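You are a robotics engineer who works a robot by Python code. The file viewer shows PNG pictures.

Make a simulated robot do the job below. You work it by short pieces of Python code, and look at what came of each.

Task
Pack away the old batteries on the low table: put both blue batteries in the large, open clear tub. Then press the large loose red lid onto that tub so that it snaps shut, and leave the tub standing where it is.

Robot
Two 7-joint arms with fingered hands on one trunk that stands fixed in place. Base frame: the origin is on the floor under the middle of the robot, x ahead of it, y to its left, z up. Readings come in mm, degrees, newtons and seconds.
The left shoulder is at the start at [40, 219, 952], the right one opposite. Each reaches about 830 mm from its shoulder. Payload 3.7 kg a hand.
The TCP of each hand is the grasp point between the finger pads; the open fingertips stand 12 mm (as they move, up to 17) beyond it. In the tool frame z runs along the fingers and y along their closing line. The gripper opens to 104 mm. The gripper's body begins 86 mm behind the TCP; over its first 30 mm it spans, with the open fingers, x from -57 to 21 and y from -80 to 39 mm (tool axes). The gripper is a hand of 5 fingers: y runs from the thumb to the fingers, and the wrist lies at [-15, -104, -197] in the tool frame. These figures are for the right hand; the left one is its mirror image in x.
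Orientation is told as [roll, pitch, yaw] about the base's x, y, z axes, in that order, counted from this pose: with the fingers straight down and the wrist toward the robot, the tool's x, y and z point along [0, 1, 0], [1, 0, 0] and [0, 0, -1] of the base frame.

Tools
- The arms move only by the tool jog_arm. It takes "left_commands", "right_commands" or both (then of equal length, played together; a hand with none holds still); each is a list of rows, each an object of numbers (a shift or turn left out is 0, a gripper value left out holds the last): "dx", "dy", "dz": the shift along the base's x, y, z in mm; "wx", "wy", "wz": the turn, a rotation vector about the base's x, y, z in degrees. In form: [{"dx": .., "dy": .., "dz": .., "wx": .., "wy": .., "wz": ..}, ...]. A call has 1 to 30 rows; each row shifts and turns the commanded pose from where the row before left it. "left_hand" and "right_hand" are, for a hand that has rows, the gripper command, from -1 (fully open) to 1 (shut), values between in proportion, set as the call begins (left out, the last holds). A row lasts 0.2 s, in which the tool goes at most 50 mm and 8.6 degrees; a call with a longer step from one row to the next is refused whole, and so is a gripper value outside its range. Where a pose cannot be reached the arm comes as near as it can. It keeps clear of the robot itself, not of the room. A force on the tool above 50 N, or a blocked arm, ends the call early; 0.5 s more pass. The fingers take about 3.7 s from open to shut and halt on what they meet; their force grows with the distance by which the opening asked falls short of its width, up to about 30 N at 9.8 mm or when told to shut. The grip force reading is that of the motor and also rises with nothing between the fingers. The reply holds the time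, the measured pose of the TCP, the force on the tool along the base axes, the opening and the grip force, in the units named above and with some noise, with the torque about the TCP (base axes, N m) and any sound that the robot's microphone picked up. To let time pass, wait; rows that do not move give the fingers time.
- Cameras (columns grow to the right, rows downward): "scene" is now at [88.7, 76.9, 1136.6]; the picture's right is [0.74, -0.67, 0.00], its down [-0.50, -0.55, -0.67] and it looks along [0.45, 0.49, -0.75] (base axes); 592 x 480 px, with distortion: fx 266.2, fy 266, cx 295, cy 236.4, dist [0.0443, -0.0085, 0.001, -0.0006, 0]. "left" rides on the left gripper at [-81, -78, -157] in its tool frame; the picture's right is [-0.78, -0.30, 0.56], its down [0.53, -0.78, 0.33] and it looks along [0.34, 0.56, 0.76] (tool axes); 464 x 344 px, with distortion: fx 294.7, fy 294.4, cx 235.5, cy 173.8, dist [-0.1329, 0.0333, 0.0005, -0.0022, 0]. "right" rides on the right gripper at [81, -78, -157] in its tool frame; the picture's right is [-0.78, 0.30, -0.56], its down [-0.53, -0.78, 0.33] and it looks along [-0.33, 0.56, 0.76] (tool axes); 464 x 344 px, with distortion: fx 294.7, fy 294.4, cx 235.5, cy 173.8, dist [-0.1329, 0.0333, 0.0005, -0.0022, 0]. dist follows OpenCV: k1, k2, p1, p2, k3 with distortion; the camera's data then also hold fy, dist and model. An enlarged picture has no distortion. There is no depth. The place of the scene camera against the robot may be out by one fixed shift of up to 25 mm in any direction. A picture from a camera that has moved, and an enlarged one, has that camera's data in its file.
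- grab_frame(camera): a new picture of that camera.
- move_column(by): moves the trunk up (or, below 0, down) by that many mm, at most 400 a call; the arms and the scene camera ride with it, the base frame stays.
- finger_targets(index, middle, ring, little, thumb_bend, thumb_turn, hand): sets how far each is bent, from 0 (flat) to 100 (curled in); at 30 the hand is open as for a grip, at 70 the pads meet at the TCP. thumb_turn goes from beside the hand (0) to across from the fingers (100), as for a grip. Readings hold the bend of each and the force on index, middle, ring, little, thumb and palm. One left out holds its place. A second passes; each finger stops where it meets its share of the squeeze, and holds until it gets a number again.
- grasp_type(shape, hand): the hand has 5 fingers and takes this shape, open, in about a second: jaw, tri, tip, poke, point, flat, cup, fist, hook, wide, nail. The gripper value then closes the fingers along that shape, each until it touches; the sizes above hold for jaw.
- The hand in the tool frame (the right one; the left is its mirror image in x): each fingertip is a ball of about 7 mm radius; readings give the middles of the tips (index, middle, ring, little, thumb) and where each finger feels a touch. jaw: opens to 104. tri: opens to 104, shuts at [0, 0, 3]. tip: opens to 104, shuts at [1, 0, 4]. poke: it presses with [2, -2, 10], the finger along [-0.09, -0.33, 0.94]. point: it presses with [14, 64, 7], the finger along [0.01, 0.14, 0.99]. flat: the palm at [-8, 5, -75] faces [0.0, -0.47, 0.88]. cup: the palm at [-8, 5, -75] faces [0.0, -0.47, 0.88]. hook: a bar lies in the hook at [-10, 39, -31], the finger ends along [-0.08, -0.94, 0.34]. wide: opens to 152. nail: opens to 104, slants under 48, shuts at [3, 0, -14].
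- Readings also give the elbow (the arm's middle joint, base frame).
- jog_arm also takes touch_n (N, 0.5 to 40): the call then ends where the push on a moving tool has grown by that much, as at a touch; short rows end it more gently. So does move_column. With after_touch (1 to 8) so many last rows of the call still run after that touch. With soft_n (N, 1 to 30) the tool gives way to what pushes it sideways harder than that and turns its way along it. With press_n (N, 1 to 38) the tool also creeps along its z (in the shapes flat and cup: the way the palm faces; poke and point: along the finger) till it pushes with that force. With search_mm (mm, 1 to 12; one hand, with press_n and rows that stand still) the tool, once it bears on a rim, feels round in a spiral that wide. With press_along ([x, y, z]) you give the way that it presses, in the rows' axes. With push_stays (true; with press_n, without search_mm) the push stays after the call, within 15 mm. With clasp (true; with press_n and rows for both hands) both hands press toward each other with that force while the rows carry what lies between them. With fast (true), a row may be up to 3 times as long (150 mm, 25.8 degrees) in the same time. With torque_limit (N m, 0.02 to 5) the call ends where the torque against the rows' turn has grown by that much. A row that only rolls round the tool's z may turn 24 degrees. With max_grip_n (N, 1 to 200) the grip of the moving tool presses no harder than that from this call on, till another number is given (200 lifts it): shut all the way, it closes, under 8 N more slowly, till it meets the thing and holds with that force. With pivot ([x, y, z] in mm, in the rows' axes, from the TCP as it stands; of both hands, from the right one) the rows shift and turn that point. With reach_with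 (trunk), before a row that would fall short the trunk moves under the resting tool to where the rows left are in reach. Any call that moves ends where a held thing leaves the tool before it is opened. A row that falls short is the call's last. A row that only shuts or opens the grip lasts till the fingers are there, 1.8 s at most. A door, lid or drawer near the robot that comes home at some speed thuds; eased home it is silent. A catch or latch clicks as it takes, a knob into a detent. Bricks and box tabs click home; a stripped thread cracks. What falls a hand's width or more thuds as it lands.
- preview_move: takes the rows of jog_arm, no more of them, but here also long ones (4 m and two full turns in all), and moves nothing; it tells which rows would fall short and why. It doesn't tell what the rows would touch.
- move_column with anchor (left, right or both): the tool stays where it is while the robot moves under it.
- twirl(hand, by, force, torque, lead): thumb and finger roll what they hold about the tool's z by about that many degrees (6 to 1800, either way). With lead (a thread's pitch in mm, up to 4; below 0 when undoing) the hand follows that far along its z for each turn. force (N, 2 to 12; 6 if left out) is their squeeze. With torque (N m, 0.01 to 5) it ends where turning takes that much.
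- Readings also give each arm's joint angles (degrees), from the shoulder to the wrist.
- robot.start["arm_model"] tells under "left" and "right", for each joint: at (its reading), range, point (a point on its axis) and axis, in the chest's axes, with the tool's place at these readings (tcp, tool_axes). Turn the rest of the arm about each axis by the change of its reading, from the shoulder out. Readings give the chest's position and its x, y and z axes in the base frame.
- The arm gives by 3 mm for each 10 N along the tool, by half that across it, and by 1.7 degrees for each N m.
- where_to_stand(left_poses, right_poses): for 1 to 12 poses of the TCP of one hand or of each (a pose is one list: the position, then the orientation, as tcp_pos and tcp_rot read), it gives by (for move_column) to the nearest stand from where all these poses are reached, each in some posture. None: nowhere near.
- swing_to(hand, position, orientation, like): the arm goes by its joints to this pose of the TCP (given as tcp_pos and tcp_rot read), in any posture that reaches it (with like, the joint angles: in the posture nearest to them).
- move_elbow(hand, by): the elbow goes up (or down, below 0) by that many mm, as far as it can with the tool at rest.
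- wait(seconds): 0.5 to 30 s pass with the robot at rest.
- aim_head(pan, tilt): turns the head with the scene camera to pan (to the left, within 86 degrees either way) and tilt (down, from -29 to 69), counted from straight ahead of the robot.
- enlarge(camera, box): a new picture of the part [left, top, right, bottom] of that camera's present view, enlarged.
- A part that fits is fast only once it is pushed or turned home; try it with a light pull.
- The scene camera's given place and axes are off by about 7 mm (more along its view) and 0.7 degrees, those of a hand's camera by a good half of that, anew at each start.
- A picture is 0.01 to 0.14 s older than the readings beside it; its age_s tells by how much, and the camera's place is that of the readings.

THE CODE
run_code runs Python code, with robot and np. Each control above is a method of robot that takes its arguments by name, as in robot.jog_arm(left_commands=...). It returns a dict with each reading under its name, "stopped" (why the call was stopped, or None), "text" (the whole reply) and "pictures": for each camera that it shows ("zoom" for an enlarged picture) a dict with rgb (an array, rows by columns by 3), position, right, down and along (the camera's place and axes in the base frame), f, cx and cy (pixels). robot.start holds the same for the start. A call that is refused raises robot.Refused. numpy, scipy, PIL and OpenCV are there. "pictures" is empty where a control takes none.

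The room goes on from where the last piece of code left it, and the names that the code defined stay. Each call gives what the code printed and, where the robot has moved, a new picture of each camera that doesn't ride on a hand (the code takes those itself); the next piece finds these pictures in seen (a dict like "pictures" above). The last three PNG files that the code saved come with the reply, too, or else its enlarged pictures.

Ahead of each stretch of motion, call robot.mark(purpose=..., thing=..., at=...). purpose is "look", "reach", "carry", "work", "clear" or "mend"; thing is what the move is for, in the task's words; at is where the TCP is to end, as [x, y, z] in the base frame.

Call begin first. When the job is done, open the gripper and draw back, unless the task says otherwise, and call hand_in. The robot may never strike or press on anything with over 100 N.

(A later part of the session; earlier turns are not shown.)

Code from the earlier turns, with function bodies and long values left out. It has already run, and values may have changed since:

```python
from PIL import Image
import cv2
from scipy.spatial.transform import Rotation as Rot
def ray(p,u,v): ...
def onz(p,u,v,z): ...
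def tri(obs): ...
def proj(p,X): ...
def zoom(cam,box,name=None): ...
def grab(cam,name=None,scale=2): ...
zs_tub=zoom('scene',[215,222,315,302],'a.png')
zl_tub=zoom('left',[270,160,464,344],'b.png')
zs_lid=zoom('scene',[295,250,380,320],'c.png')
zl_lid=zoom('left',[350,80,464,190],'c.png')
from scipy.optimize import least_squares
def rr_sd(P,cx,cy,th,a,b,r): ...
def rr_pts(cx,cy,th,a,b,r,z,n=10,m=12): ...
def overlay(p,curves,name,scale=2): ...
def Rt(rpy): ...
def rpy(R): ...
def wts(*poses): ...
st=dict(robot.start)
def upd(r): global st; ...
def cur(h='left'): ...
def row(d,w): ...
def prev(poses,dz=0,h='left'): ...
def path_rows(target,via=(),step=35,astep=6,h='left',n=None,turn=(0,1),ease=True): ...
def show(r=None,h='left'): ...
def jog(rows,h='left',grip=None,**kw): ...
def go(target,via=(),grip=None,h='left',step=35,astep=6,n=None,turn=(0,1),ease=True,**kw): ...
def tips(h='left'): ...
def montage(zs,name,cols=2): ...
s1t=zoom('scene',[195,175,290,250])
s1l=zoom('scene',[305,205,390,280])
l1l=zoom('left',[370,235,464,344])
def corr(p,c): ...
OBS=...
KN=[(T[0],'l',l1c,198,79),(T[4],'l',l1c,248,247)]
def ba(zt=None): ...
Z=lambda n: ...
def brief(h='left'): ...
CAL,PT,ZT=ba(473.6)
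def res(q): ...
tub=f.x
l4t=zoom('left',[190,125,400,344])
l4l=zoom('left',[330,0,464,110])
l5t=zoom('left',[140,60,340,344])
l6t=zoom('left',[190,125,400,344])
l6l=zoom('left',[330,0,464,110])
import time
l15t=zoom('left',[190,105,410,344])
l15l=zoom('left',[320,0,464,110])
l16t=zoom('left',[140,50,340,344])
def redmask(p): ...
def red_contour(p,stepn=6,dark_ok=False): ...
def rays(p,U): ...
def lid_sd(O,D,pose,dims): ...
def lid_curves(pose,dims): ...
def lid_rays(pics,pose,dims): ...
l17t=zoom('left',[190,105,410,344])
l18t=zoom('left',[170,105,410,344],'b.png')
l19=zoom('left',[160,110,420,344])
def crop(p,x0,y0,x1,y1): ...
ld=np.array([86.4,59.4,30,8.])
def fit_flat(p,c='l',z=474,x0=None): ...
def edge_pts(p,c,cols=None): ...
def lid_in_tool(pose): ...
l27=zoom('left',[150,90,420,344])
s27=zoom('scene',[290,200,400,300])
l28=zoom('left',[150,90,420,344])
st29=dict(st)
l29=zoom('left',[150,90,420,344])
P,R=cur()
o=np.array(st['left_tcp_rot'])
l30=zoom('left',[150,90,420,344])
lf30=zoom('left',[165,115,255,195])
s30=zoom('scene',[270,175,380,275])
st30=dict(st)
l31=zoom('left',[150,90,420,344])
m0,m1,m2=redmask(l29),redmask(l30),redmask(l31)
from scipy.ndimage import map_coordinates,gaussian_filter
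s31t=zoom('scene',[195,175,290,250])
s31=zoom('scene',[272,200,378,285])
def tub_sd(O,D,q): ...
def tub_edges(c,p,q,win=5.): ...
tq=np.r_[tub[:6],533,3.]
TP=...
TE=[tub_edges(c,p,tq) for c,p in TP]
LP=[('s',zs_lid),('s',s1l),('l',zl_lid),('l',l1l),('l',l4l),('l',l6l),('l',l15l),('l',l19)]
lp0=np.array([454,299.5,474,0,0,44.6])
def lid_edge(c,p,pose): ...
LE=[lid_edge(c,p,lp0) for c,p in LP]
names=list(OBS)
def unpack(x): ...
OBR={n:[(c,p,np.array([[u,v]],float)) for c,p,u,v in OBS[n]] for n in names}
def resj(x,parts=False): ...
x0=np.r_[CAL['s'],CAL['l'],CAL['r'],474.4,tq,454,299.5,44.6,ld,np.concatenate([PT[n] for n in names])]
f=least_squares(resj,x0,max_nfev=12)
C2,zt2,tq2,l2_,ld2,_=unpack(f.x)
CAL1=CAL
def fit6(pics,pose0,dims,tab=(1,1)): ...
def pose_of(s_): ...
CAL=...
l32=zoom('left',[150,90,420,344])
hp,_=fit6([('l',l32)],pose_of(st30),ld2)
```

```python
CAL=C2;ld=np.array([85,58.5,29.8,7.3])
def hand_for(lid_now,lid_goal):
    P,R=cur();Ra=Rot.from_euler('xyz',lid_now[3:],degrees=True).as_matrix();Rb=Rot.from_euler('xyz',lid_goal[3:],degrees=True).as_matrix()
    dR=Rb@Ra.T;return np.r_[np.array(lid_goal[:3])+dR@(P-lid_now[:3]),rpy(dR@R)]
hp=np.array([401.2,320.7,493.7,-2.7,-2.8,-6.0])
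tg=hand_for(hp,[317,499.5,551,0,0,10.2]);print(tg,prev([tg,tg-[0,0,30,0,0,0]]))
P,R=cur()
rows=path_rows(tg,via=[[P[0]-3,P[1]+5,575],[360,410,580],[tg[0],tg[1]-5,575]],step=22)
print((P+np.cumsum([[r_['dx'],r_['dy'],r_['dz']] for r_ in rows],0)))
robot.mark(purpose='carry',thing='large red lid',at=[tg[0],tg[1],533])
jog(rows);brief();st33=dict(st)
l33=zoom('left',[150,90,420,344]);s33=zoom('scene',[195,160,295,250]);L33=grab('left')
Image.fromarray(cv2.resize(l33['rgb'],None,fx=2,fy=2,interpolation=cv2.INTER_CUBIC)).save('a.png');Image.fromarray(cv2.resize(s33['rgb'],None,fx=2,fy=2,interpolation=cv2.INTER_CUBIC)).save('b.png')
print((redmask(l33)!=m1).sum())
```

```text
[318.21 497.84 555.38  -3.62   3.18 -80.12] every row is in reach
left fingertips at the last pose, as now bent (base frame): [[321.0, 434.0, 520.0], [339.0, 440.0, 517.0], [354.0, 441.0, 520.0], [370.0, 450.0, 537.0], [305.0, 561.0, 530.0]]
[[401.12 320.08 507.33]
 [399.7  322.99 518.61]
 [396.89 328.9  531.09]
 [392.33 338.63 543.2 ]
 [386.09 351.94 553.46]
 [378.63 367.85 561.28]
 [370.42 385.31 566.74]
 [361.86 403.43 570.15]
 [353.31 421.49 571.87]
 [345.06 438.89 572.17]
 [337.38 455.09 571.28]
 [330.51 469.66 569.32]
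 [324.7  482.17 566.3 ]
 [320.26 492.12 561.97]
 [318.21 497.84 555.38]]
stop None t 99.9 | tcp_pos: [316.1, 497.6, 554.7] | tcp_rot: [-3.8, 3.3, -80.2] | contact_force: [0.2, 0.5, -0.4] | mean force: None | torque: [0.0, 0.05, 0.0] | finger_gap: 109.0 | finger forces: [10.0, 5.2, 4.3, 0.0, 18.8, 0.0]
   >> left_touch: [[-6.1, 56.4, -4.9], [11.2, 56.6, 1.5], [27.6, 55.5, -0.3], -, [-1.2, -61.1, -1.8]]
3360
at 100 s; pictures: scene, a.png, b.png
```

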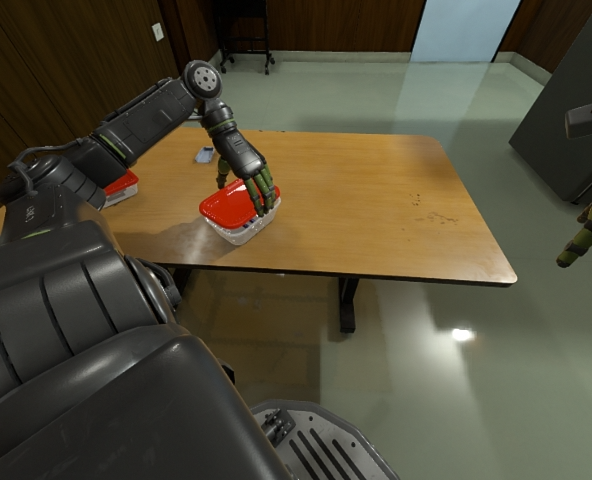

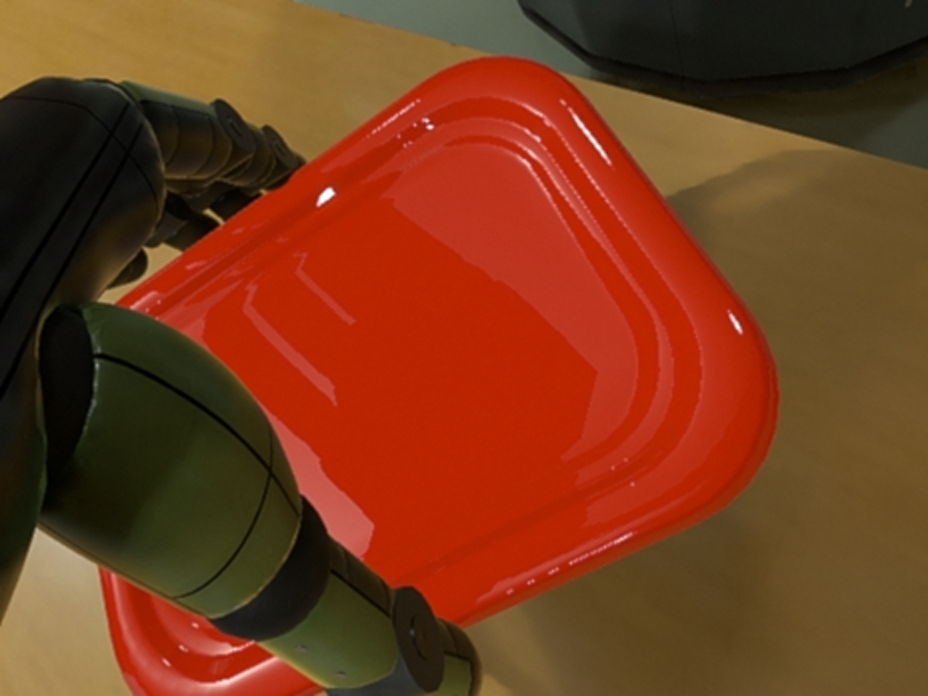

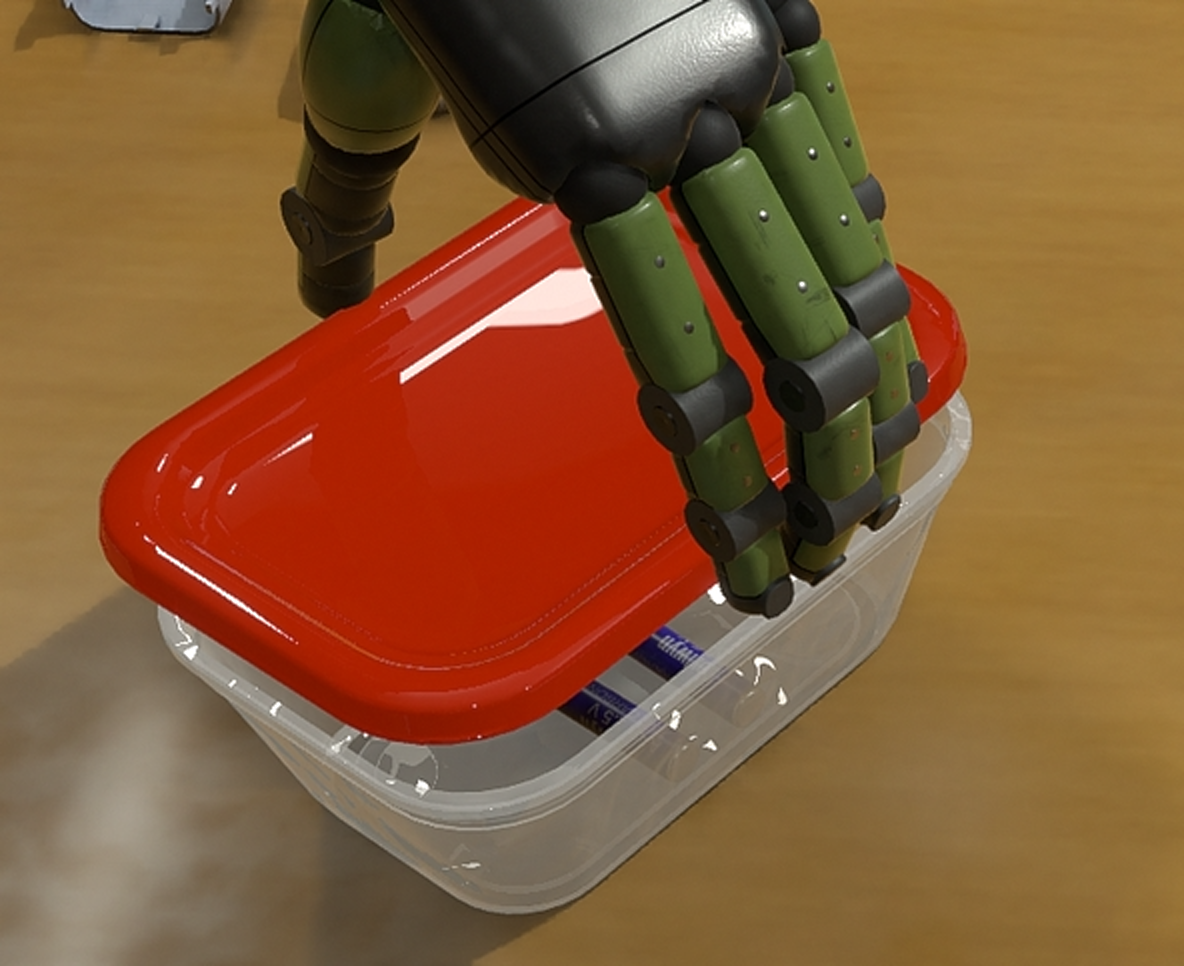

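```python
l34=zoom('left',[150,90,420,344]);s34=zoom('scene',[195,170,290,250])
print((redmask(l33)!=redmask(l34)).sum())
p0=pose_of(st33)
for dm in (ld2,ld,np.array([85.3,58.6,30,8])):
    print('l',*fit6([('l',l34)],p0,dm));print('s',*fit6([('s',s34)],p0,dm));print('l+s',*fit6([('l',l34),('s',s34)],p0,dm))
hp,_=fit6([('l',l34),('s',s34)],p0,ld)
overlay(corr(s34,CAL['s']),lid_curves(hp,ld)+[rr_pts(*tq2[:7]),tips()],'b.png')
print(tq2)
```

```text
186
l [315.2  501.21 549.97  -2.3    0.59  11.3 ] [0.13]
s [315.68 501.41 550.4    0.93   1.42  11.22] [0.12]
l+s [315.39 500.88 550.97   0.71   1.4   11.09] [0.26, 0.12]
l [315.45 501.18 548.71  -2.73   0.61  11.3 ] [0.12]
s [316.66 503.27 548.23   0.83   1.61  11.34] [0.1]
l+s [315.75 501.17 550.23   0.43   1.65  11.22] [0.14, 0.18]
l [315.64 501.09 547.57  -2.97   0.62  11.32] [0.12]
s [317.55 504.99 546.22   0.69   1.76  11.41] [0.12]
l+s [316.05 501.38 549.61   0.1    1.81  11.35] [0.21, 0.24]
[317.27 499.9   10.25  83.7   57.11  29.69 529.07   2.48]
at 100 s; pictures: b.png
```

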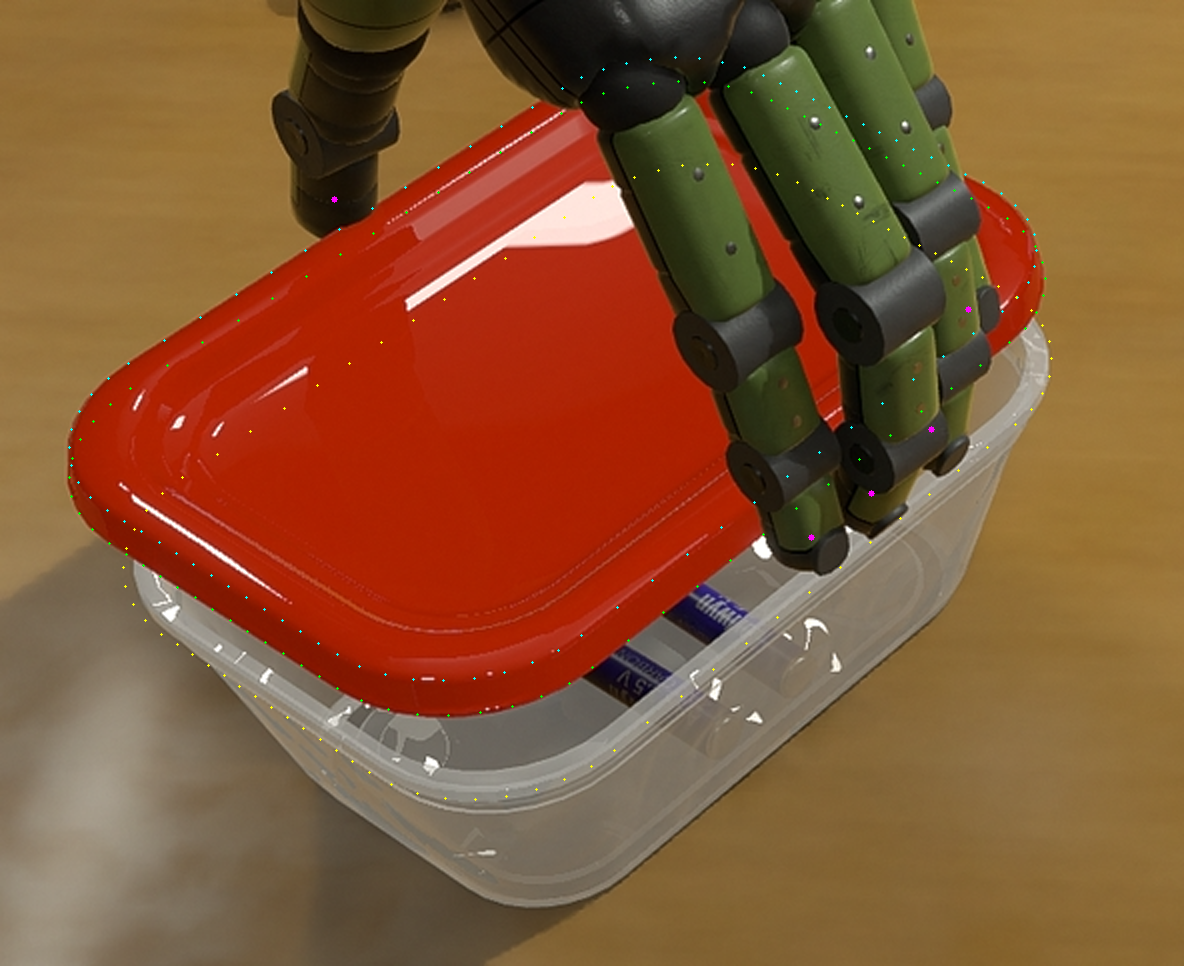

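```python
def tub_here(p):
    U=tub_edges('s',p,tq2,win=3.5);O,D=rays(corr(p,CAL['s']),U)
    f=least_squares(lambda q:np.r_[tub_sd(O,D,np.r_[tq2[:2]+q,tq2[2:]])/.4,q/1.],[0,0],loss='soft_l1');return tq2[:2]+f.x,len(U)
print(tub_here(s1t),tub_here(s31t),tub_here(s34))
tc=tub_here(s34)[0]
hp=np.array([315.6,501.0,550.5,0.2,1.8,11.0])
tg=hand_for(hp,[tc[0],tc[1],537,0,0,10.25]);print(tg)
go(tg,via=[[tg[0],tg[1],tg[2]+8]],n=4,touch_n=3);brief()
l35=zoom('left',[150,90,420,344]);s35=zoom('scene',[195,170,290,250])
p0=pose_of(st);print('l',*fit6([('l',l35)],p0,ld2));print('s',*fit6([('s',s35)],p0,ld2));hp,e_=fit6([('l',l35),('s',s35)],p0,ld);print(hp,e_,tub_here(s35))
overlay(corr(s35,CAL['s']),lid_curves(hp,ld)[:1],'b.png')
```

```text
(array([317.33, 500.11]), 44) (array([317.23, 500.45]), 27) (array([316.85, 500.34]), 6)
[317.17 496.93 541.2   -1.99   3.14 -80.85]
stop None t 101.3 | tcp_pos: [317.7, 497.0, 541.5] | tcp_rot: [-2.0, 3.0, -80.5] | contact_force: [0.7, -0.4, 0.0] | mean force: None | torque: [-0.04, -0.01, 0.0] | finger_gap: 109.0 | finger forces: [9.9, 5.7, 4.2, 0.1, 18.6, 0.0]
   >> left_touch: [[-7.3, 55.8, -4.6], [11.4, 55.6, 0.8], [26.9, 55.6, 0.4], -, [-0.7, -60.5, -1.0]]
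l [318.35 500.23 537.05  -2.34  -0.94  10.5 ] [0.09]
s [318.39 500.8  536.65   0.7   -0.45  10.33] [0.1]
[318.53 500.06 537.02   0.11  -0.29  10.38] [0.2, 0.14] (array([316.14, 500.28]), 3)
at 101 s; pictures: scene, b.png
```

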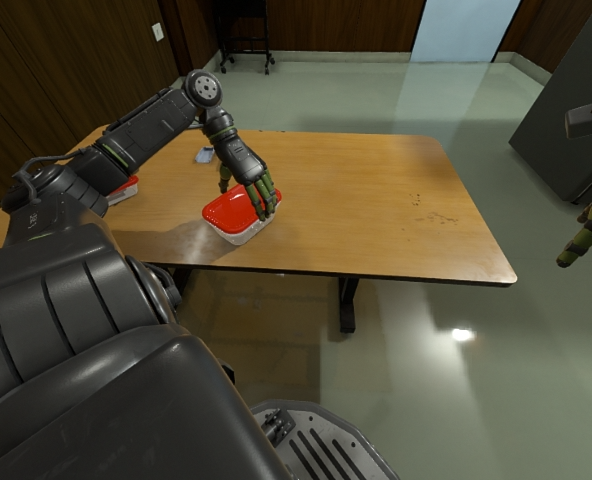

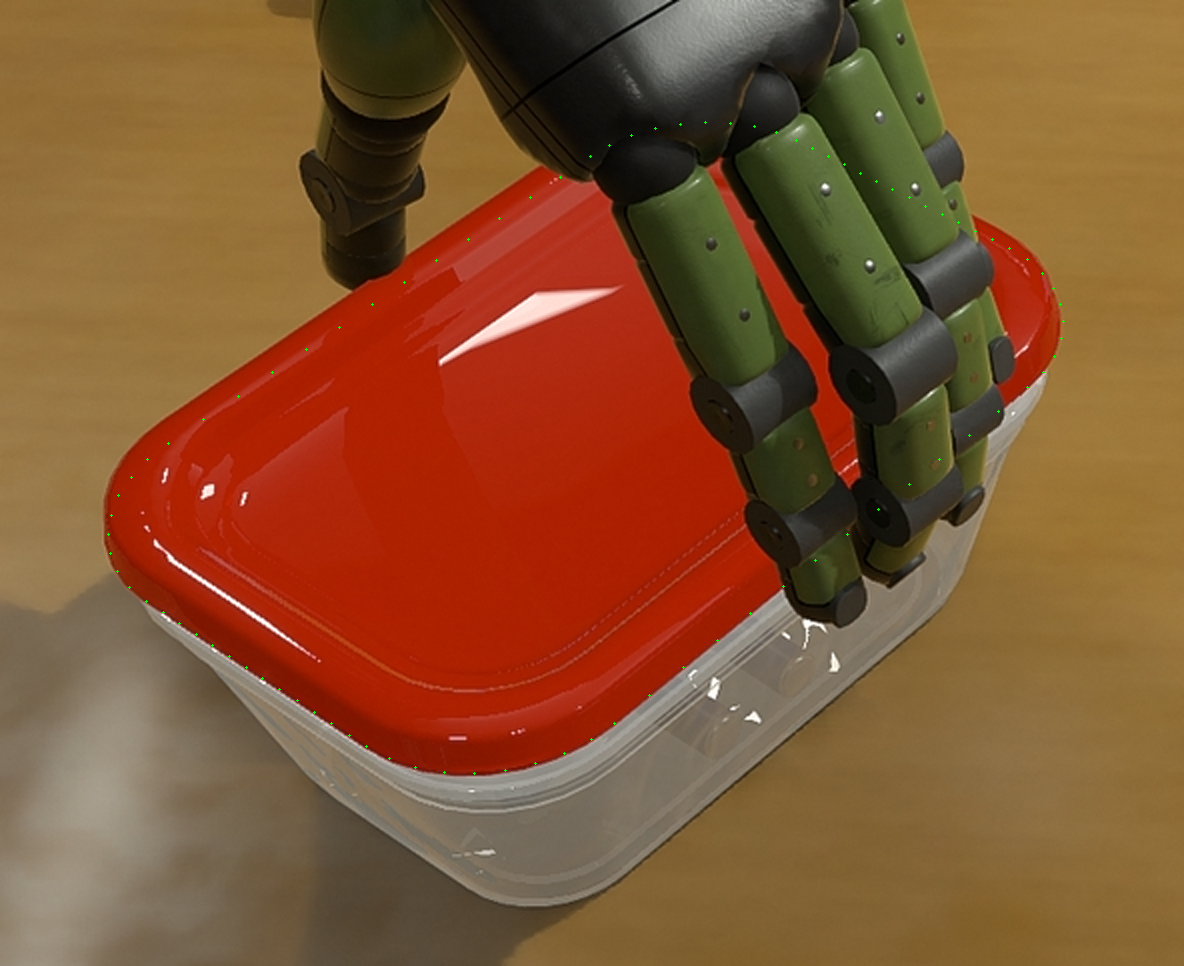

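```python
rows=[row([-.7,.1,-2],[0,0,0])]*2+[row([0,0,-1.5],[0,0,0])]*7
jog(rows,touch_n=3);brief()
l36=zoom('left',[150,90,420,344]);s36=zoom('scene',[195,170,290,250])
p0=pose_of(st);print('l',*fit6([('l',l36)],p0,ld2));print('s',*fit6([('s',s36)],p0,ld2));hp,e_=fit6([('l',l36),('s',s36)],p0,ld);print(hp,e_)
overlay(corr(s36,CAL['s']),[],'b.png')
```

```text
stop stopped in row 9 (left hand): the force on the tool changed by as much as was asked; the commanded pose now lies on the row's line, as far along as the tool got t 103.7 | tcp_pos: [316.0, 496.2, 532.8] | tcp_rot: [-2.0, 3.0, -80.4] | contact_force: [-0.2, 0.1, 2.0] | mean force: None | torque: [-0.05, -0.01, 0.01] | finger_gap: 109.4 | finger forces: [9.4, 5.4, 4.2, 0.0, 18.9, 0.0]
   >> left_touch: [[-7.0, 56.2, -5.2], [11.9, 56.3, -0.1], [26.8, 55.6, 0.0], -, [0.7, -60.7, -0.4]]
   >> stopped in row 9 (left hand): the force on the tool changed by as much as was asked; the commanded pose now lies on the row's line, as far along as the tool got
l [315.68 499.89 527.61  -2.49  -0.77  10.52] [0.11]
s [316.53 500.29 527.13   0.52  -0.15  10.3 ] [0.11]
[316.21 499.68 527.26  -0.07   0.34  10.49] [0.21, 0.25]
at 104 s; pictures: scene, b.png
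```

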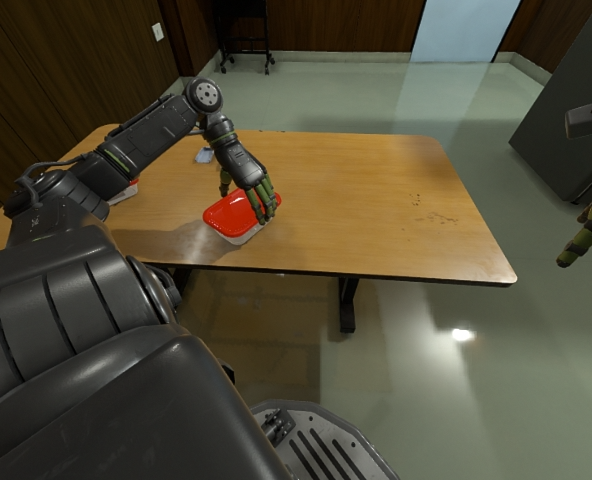

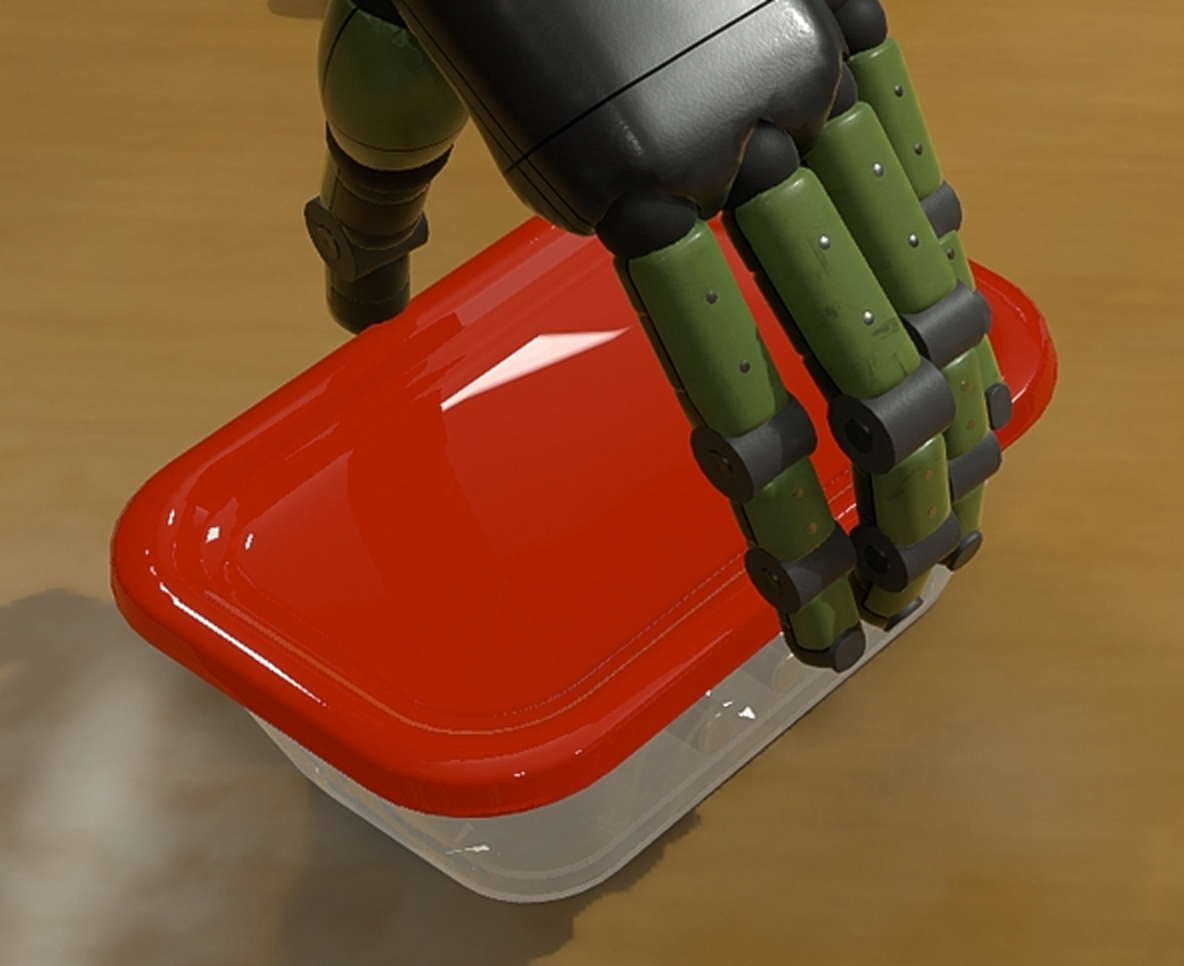

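```python
P,R=cur()
robot.mark(purpose='clear',thing='large red lid',at=[P[0],P[1],562])
jog(Z(1),grip=1-2*128/152);brief()
s37=zoom('scene',[195,170,290,250]);l37=zoom('left',[150,90,420,344]);print(fit6([('l',l37),('s',s37)],hp,ld))
if st['left_finger_gap']>121 and max(st['left_finger forces'])<0.6:
    go([P[0],P[1],562,0,0,-80],via=[[P[0],P[1],550]],n=5,turn=(0.4,1));brief()
    s38=zoom('scene',[195,170,290,250]);l38=zoom('left',[150,90,420,344]);rest,e_=fit6([('l',l38),('s',s38)],hp,ld);print(rest,e_,fit6([('s',s38)],hp,ld2))
    robot.mark(purpose='reach',thing='large red lid',at=[rest[0],rest[1],520])
    upd(robot.grasp_type(shape='fist',hand='left'));show();print(tips())
    L39=grab('left','a.png');s39=zoom('scene',[190,145,300,250]);overlay(s39,[],'b.png')
```

```text
stop None t 105.5 | tcp_pos: [316.1, 497.9, 531.0] | tcp_rot: [-1.9, 3.1, -80.3] | contact_force: [-0.2, 0.0, -0.4] | mean force: [-0.01, 0.05, 0.28] | torque: [0.01, 0.01, 0.01] | finger_gap: 128.3 | finger forces: [0.1, 0.0, 0.1, 0.0, 0.0, 0.0]
(array([316.68, 499.3 , 528.  ,  -0.24,  -0.03,  10.1 ]), [0.13, 0.13])
stop None t 106.7 | tcp_pos: [315.5, 496.7, 560.3] | tcp_rot: [0.1, 0.4, -80.5] | contact_force: [-0.2, -0.1, -0.1] | mean force: None | torque: [0.0, -0.03, 0.01] | finger_gap: 128.3 | finger forces: [0.0, 0.1, 0.0, 0.0, 0.1, 0.1]
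[316.15 500.2  526.81  -0.08   0.32  10.12] [0.61, 0.17] (array([316.77, 500.47, 526.95,   0.48,  -0.09,   9.99]), [0.1])
stopped: None t 108.3
   left_tcp_pos: [315.4, 496.9, 560.1]
   left_tcp_rot: [0.0, 0.4, -80.5]
   left_contact_force: [0.5, 1.4, -0.8]
   left_torque: [-0.03, 0.02, -0.01]
   left_finger_gap: 0.1
   left_gripper_force: 0.0
   left_shape: fist
   left_bend: [99.0, 96.0, 98.0, 97.0, 86.0, 64.0]
   left_finger forces: [0.0, 0.0, 0.1, 0.0, 0.1, 0.0]
   left_fingertips: [[-5.1, -5.4, -57.0], [9.9, -8.5, -52.1], [25.6, -10.4, -59.8], [37.4, -10.7, -61.7], [-21.1, 20.2, -17.4]]
   left_joint angles: [-13.7, 74.1, 31.5, 87.9, 110.9, -103.5, -81.4]
   left_elbow: [38.1, 526.7, 684.1]
   chest position: [0.7, 1.7, 764.0]
[[309.54 500.99 617.14]
 [323.82 506.56 612.26]
 [339.   510.97 619.97]
 [350.59 513.2  621.87]
 [297.94 473.38 577.36]]
at 108 s; pictures: scene, a.png, b.png
```

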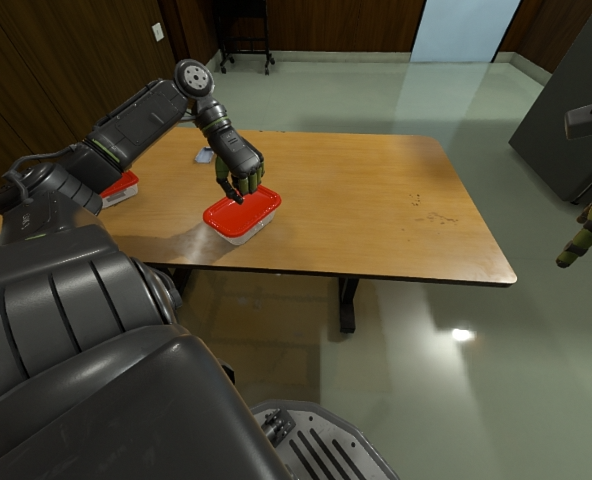

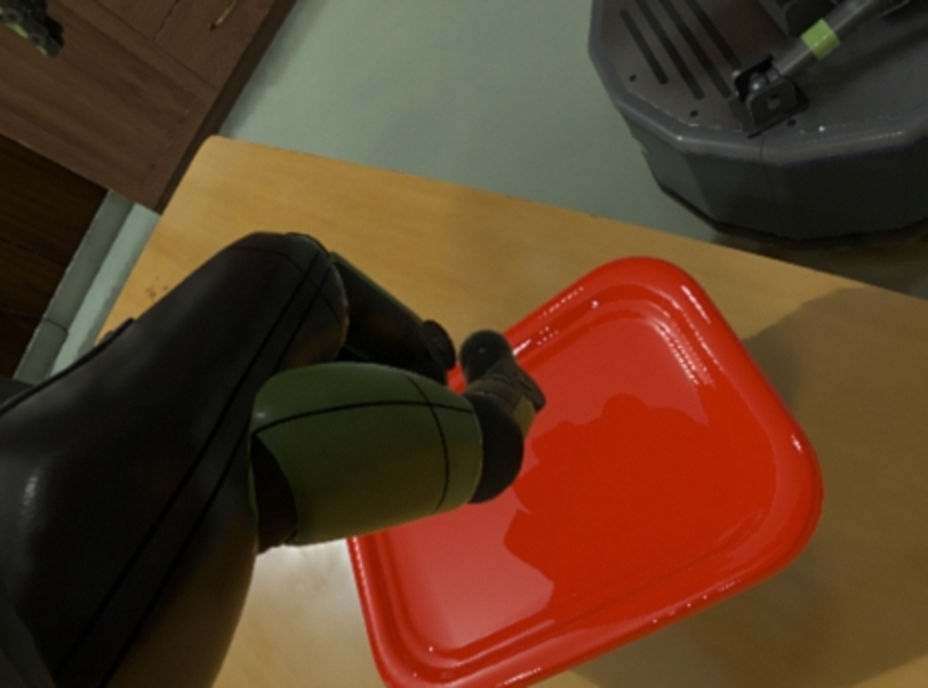

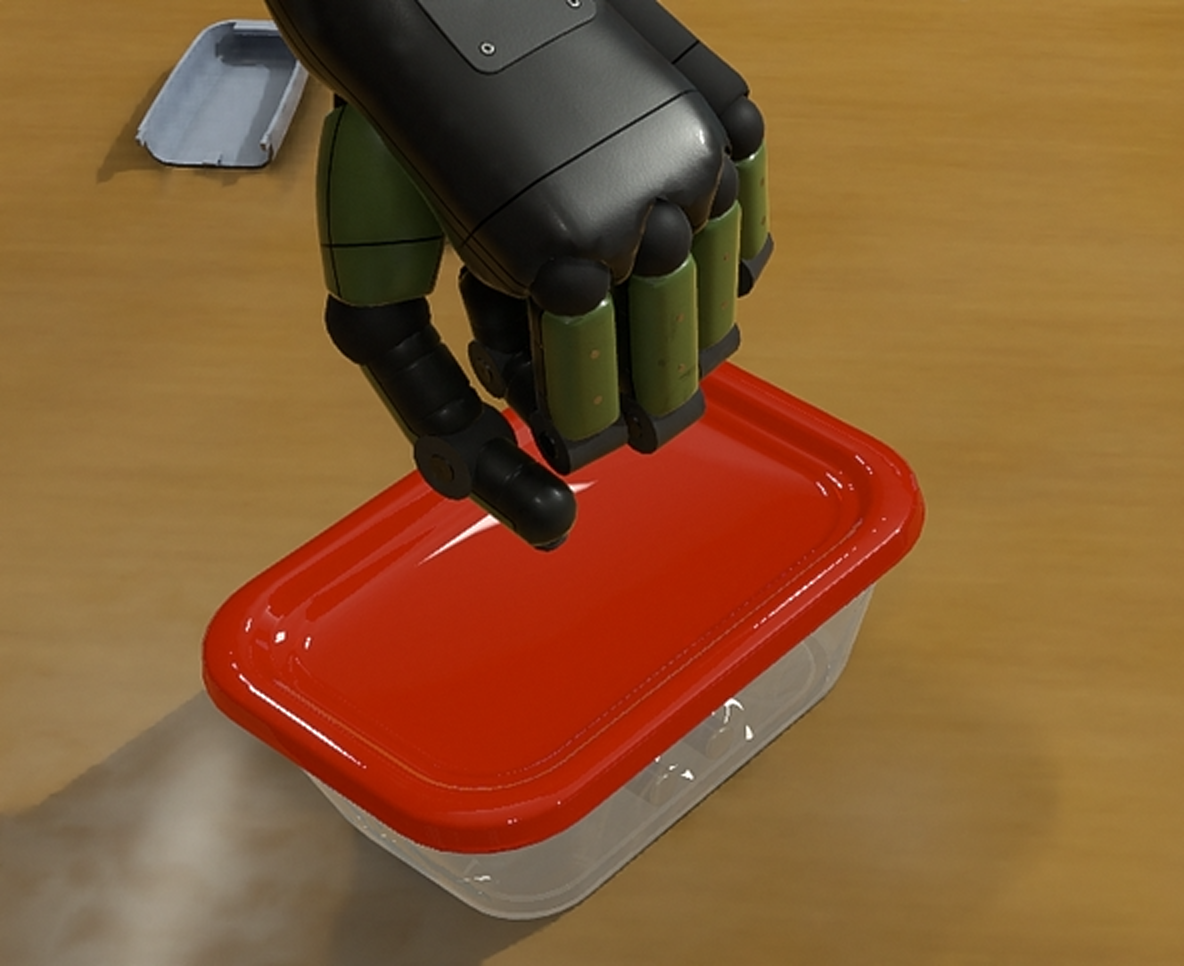

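```python
P,R=cur();c39=corr(s39,CAL['s'])
def on_toolx(p,u,v,x):
    o,d=ray(p,u,v);o=R.T@(o-P);d=R.T@d;return o+d*(x-o[0])/d[0]
print('index PIP',on_toolx(c39,274,220,-13),'DIP',on_toolx(c39,241.5,184,-12.5),'MCP',on_toolx(c39,285,142,-6),'middle PIP',on_toolx(c39,318.5,212.5,2.5))
upd(robot.finger_targets(thumb_turn=10,thumb_bend=55,hand='left'));brief();print(st['left_fingertips'],st['left_bend'])
L40=grab('left','a.png');s40=zoom('scene',[190,145,300,250]);overlay(s40,[],'b.png');l40=zoom('left',[150,90,420,344])
```

```text
index PIP [-13.    16.41 -30.74] DIP [-12.5   -2.85 -41.11] MCP [ -6.    24.5  -72.46] middle PIP [  2.5   29.11 -31.76]
stop None t 109.6 | tcp_pos: [315.4, 496.8, 560.0] | tcp_rot: [0.0, 0.4, -80.5] | contact_force: [0.2, -0.9, 0.3] | mean force: [0.02, -0.26, 0.04] | torque: [-0.01, -0.01, 0.02] | finger_gap: 49.4 | finger forces: [0.1, 0.0, 0.0, 0.0, 0.0, 0.0]
[[-4.4, -5.2, -56.9], [10.2, -7.0, -56.7], [24.9, -10.1, -62.7], [38.2, -10.1, -67.0], [-44.4, -17.9, -8.3]] [100.0, 100.0, 100.0, 100.0, 43.0, 68.0]
at 110 s; pictures: scene, a.png, b.png
```

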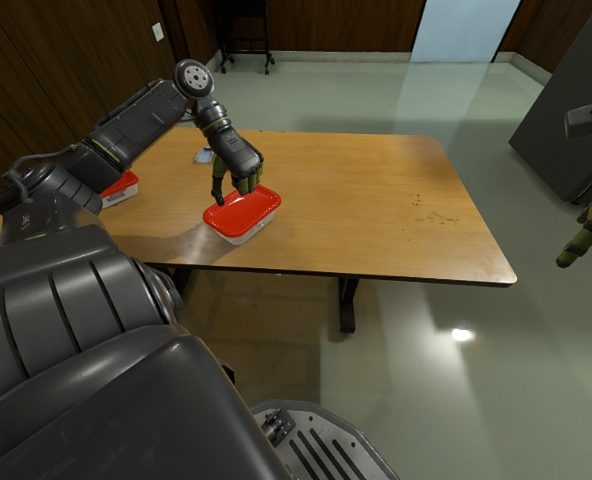

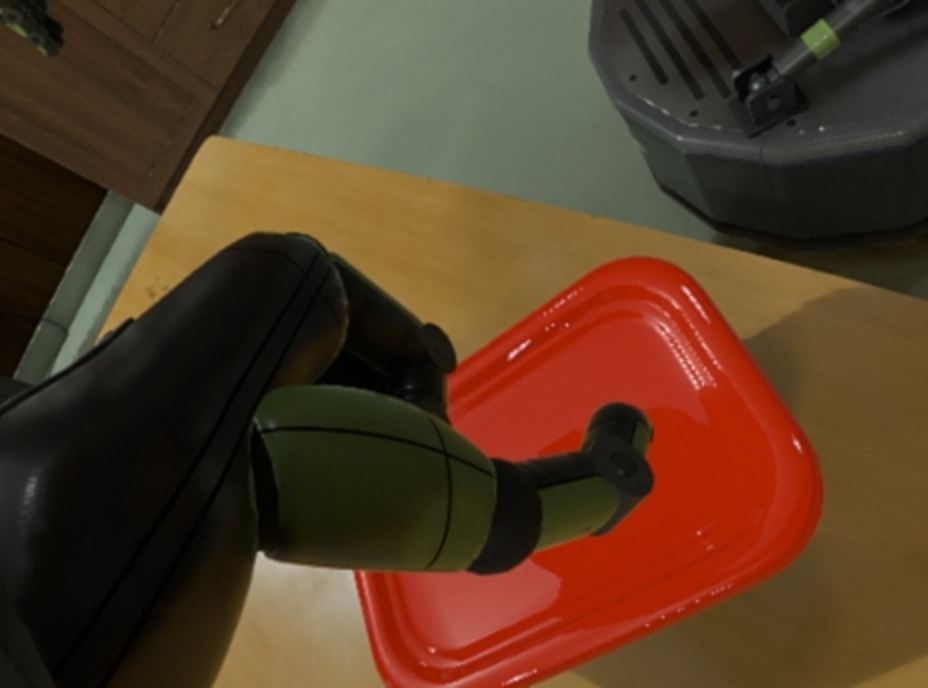

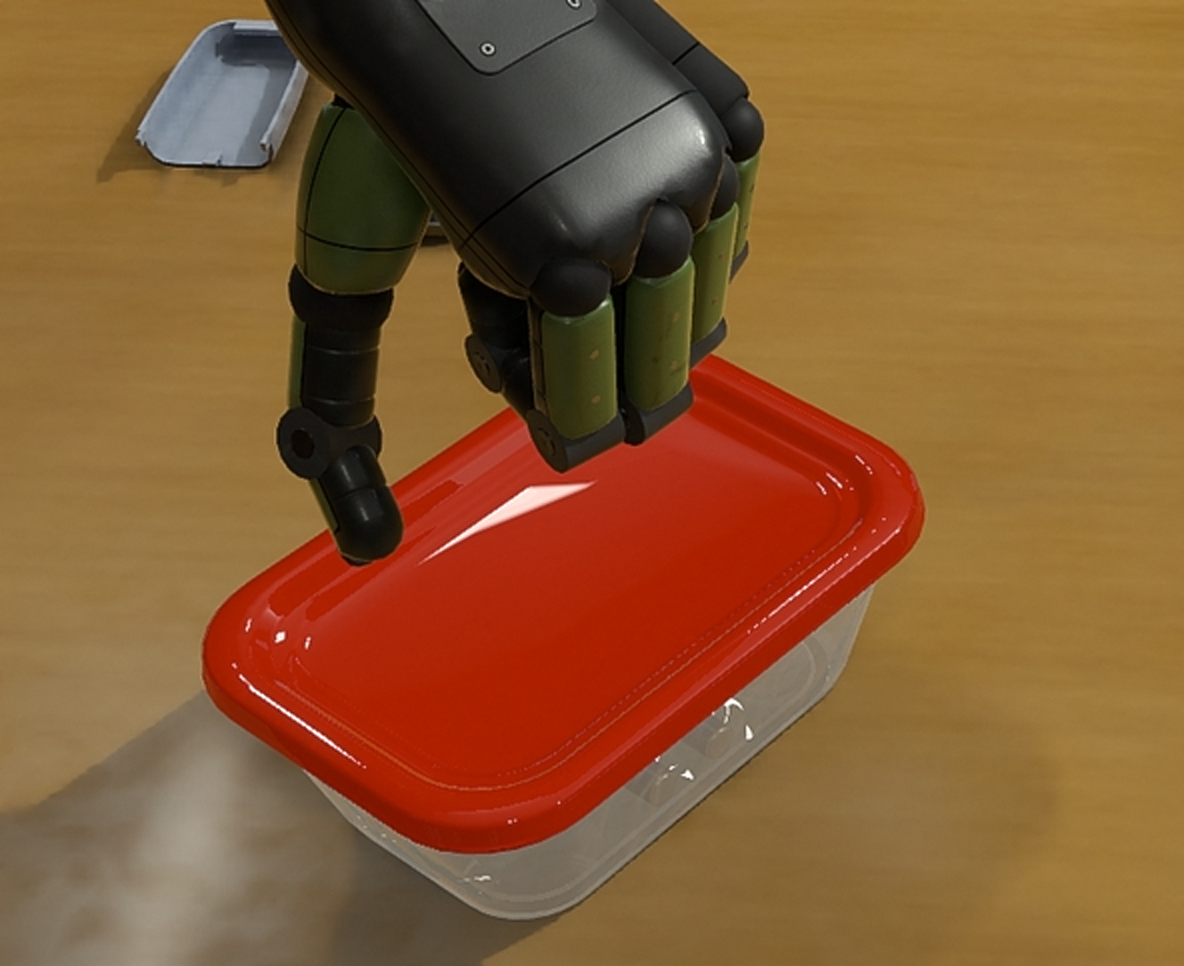

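```python
upd(robot.finger_targets(thumb_turn=0,thumb_bend=0,hand='left'));brief();print(st['left_fingertips'],st['left_bend'])
L40=grab('left','a.png');s40=zoom('scene',[190,145,300,250]);overlay(s40,[],'b.png');l40=zoom('left',[150,90,420,344])
```

```text
stop None t 110.9 | tcp_pos: [315.4, 496.8, 560.0] | tcp_rot: [0.0, 0.5, -80.5] | contact_force: [-0.2, 0.2, 0.8] | mean force: [0.01, -0.16, 0.07] | torque: [0.02, 0.01, 0.0] | finger_gap: 79.6 | finger forces: [0.1, 0.0, 0.0, 0.0, 0.0, 0.0]
[[-4.4, -5.2, -56.9], [10.2, -7.0, -56.7], [24.9, -10.1, -62.7], [38.2, -10.1, -67.0], [-69.5, -68.0, -25.6]] [100.0, 100.0, 100.0, 100.0, 2.0, 53.0]
at 111 s; pictures: scene, a.png, b.png
```

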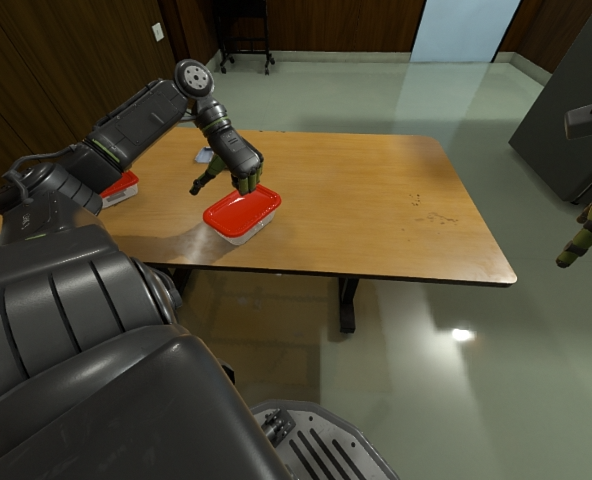

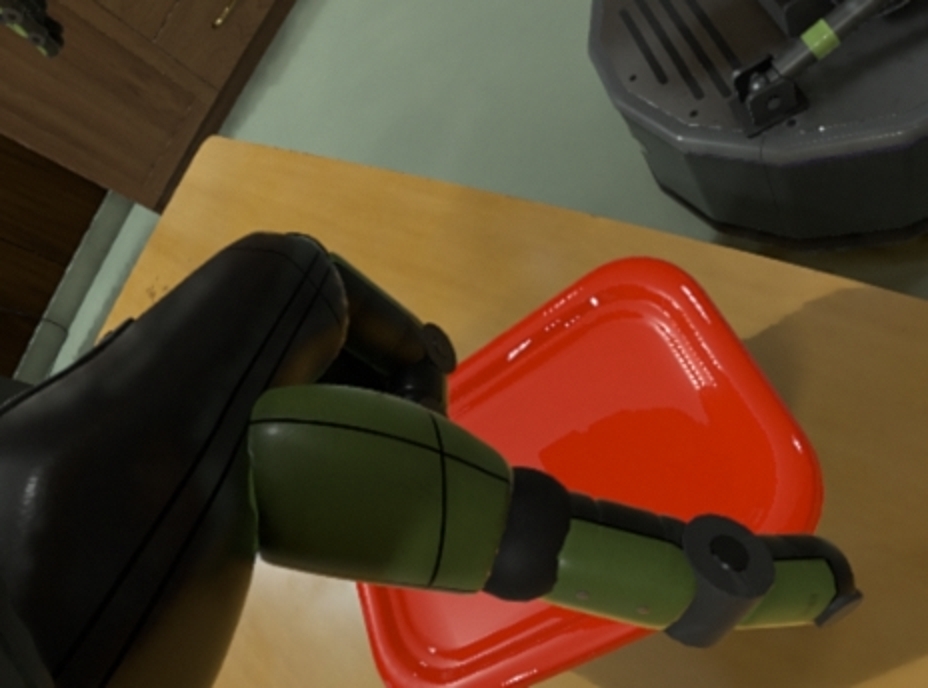

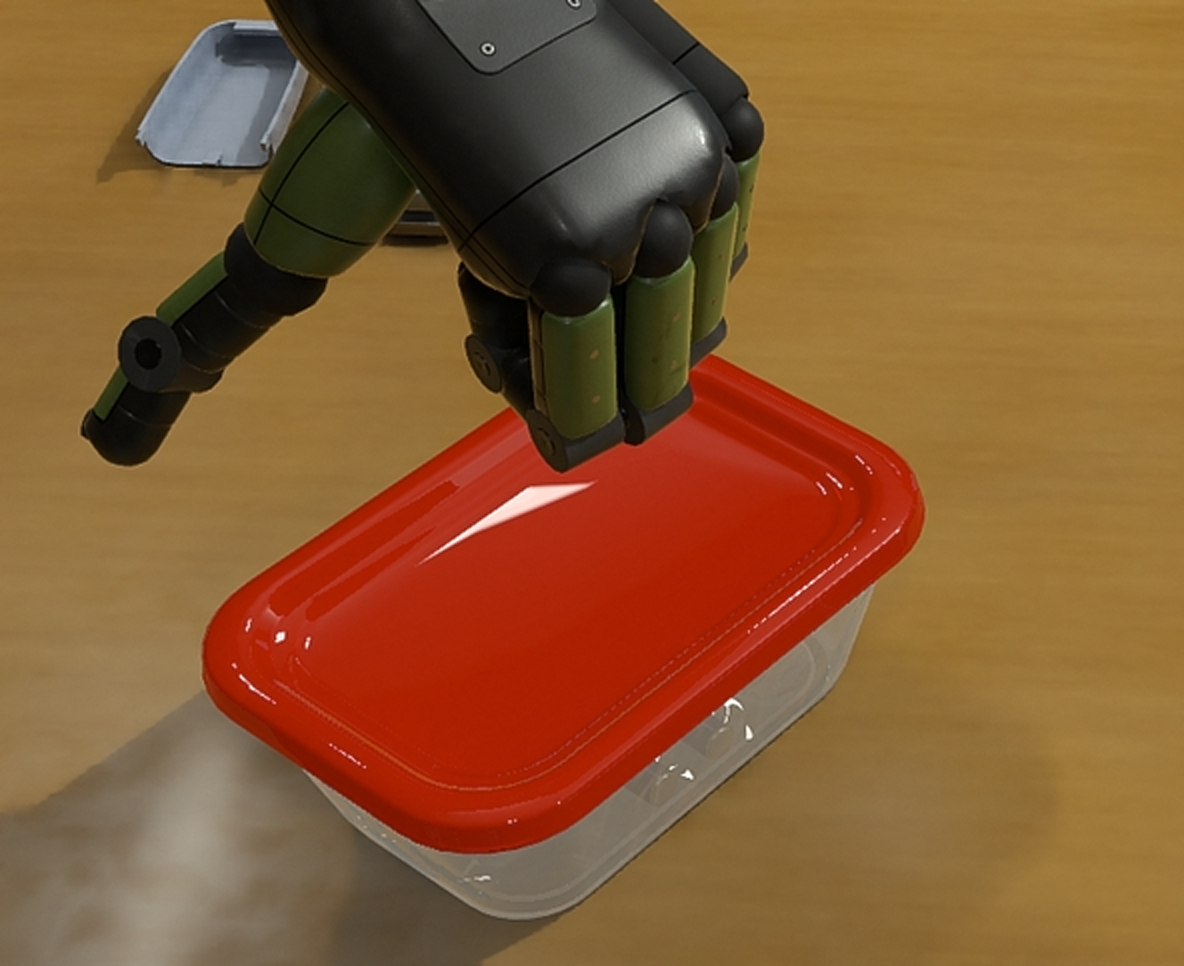

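```python
op=[0,-4,-80];kn=np.array([2.5,18,-23.])
cp=np.array([316.7,500,530])-Rt(op)@kn;print(cp,prev([[*cp,*op],[*(cp-[0,0,20]),*op]]))
robot.mark(purpose='reach',thing='large red lid',at=cp.tolist())
go([cp[0],cp[1],cp[2]+12,*op],via=[[cp[0],cp[1],545]],n=5);brief()
jog([row([0,0,-3],[0,0,0])]*7,touch_n=3);brief()
s41=zoom('scene',[195,170,290,250]);print(fit6([('s',s41)],hp,ld2))
robot.mark(purpose='work',thing='large red lid',at=(cp-[0,0,5]).tolist())
jog(Z(8),press_n=25,press_along=[0,0,-1]);brief()
s42=zoom('scene',[195,170,290,250]);print(fit6([('s',s42)],hp,ld2));montage([s41,s42],'a.png')
```

```text
[311.4  515.67 505.8 ] every row is in reach
left fingertips at the last pose, as now bent (base frame): [[305.0, 522.0, 544.0], [320.0, 527.0, 543.0], [334.0, 533.0, 549.0], [345.0, 535.0, 553.0], [232.0, 571.0, 507.0]]
stop None t 112.4 | tcp_pos: [314.4, 515.1, 518.3] | tcp_rot: [0.0, -4.3, -80.1] | contact_force: [-0.6, -0.1, 0.4] | mean force: None | torque: [0.03, -0.01, 0.0] | finger_gap: 87.5 | finger forces: [0.0, 0.1, 0.0, 0.0, 0.1, 0.1]
stop stopped in row 6 (left hand): the force on the tool changed by as much as was asked; the commanded pose now lies on the row's line, as far along as the tool got t 114.2 | tcp_pos: [312.1, 513.5, 507.1] | tcp_rot: [0.1, -4.4, -80.1] | contact_force: [0.6, 0.9, 0.5] | mean force: None | torque: [-0.04, -0.02, 0.06] | finger_gap: 95.6 | finger forces: [0.0, 1.9, 0.1, 0.0, 0.0, 0.1]
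   >> left_touch: [-, [8.7, 19.4, -24.6], -, -, -]
   >> stopped in row 6 (left hand): the force on the tool changed by as much as was asked; the commanded pose now lies on the row's line, as far along as the tool got
(array([317.23, 500.47, 527.07,   0.49,  -0.09,  10.03]), [0.11])
stop None t 115.9 | tcp_pos: [313.6, 512.3, 503.2] | tcp_rot: [1.1, -5.4, -80.2] | contact_force: [-3.0, -2.4, 25.1] | mean force: [-2.3, -1.04, 19.24] | torque: [-0.34, -0.4, -0.08] | finger_gap: 98.4 | finger forces: [0.1, 24.8, 0.1, 0.0, 0.0, 0.0]
   >> left_touch: [-, [10.1, 21.0, -24.7], -, -, -]
   >> heard: snap
(array([317.21, 500.9 , 525.72,   0.33,  -0.01,  10.05]), [0.1])
at 116 s; pictures: scene, a.png
```

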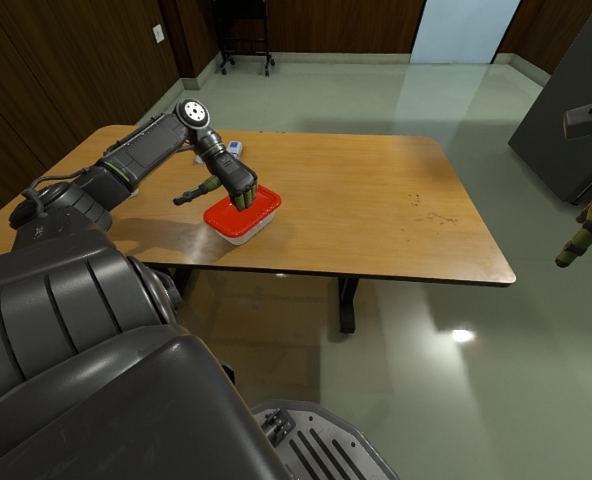

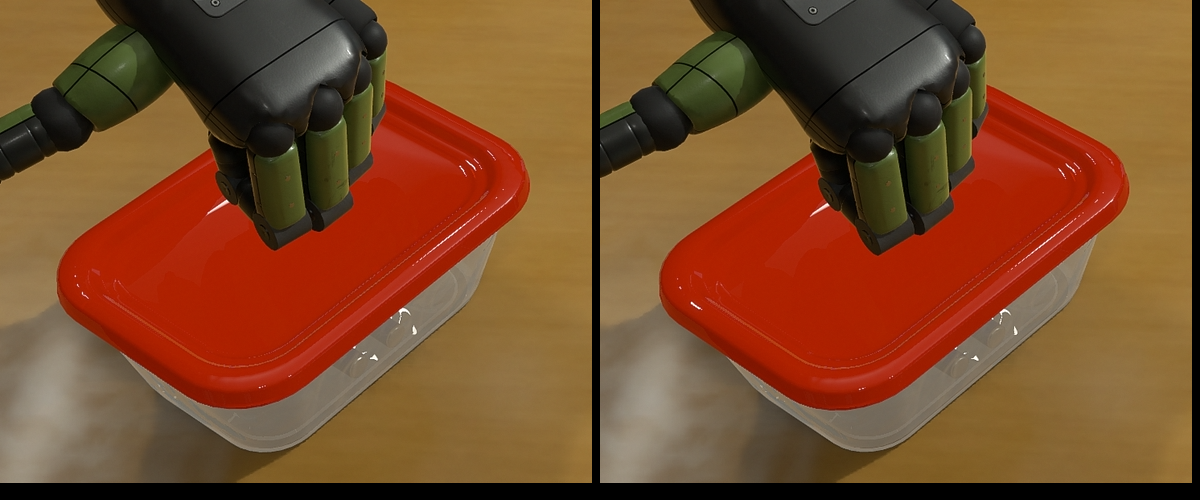

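```python
jog(Z(6),press_n=35,press_along=[0,0,-1]);brief()
s43=zoom('scene',[195,170,290,250]);print(fit6([('s',s43)],hp,ld2))
l43=zoom('left',[150,90,440,344]);print(fit6([('l',l43),('s',s43)],hp,ld));montage([s43,l43],'a.png')
```

```text
stop None t 117.6 | tcp_pos: [313.1, 511.8, 503.1] | tcp_rot: [1.7, -5.7, -80.4] | contact_force: [-3.5, -2.6, 34.7] | mean force: [-3.22, -2.21, 33.05] | torque: [-0.51, -0.5, -0.03] | finger_gap: 98.4 | finger forces: [0.0, 35.0, 0.0, 0.0, 0.0, 0.0]
   >> left_touch: [-, [9.4, 20.2, -24.1], -, -, -]
(array([317.67, 501.2 , 525.67,   0.36,  -0.  ,   9.98]), [0.09])
(array([316.82, 499.32, 526.91,  -0.35,   0.72,  10.27]), [0.34, 0.27])
at 118 s; pictures: scene, a.png
```

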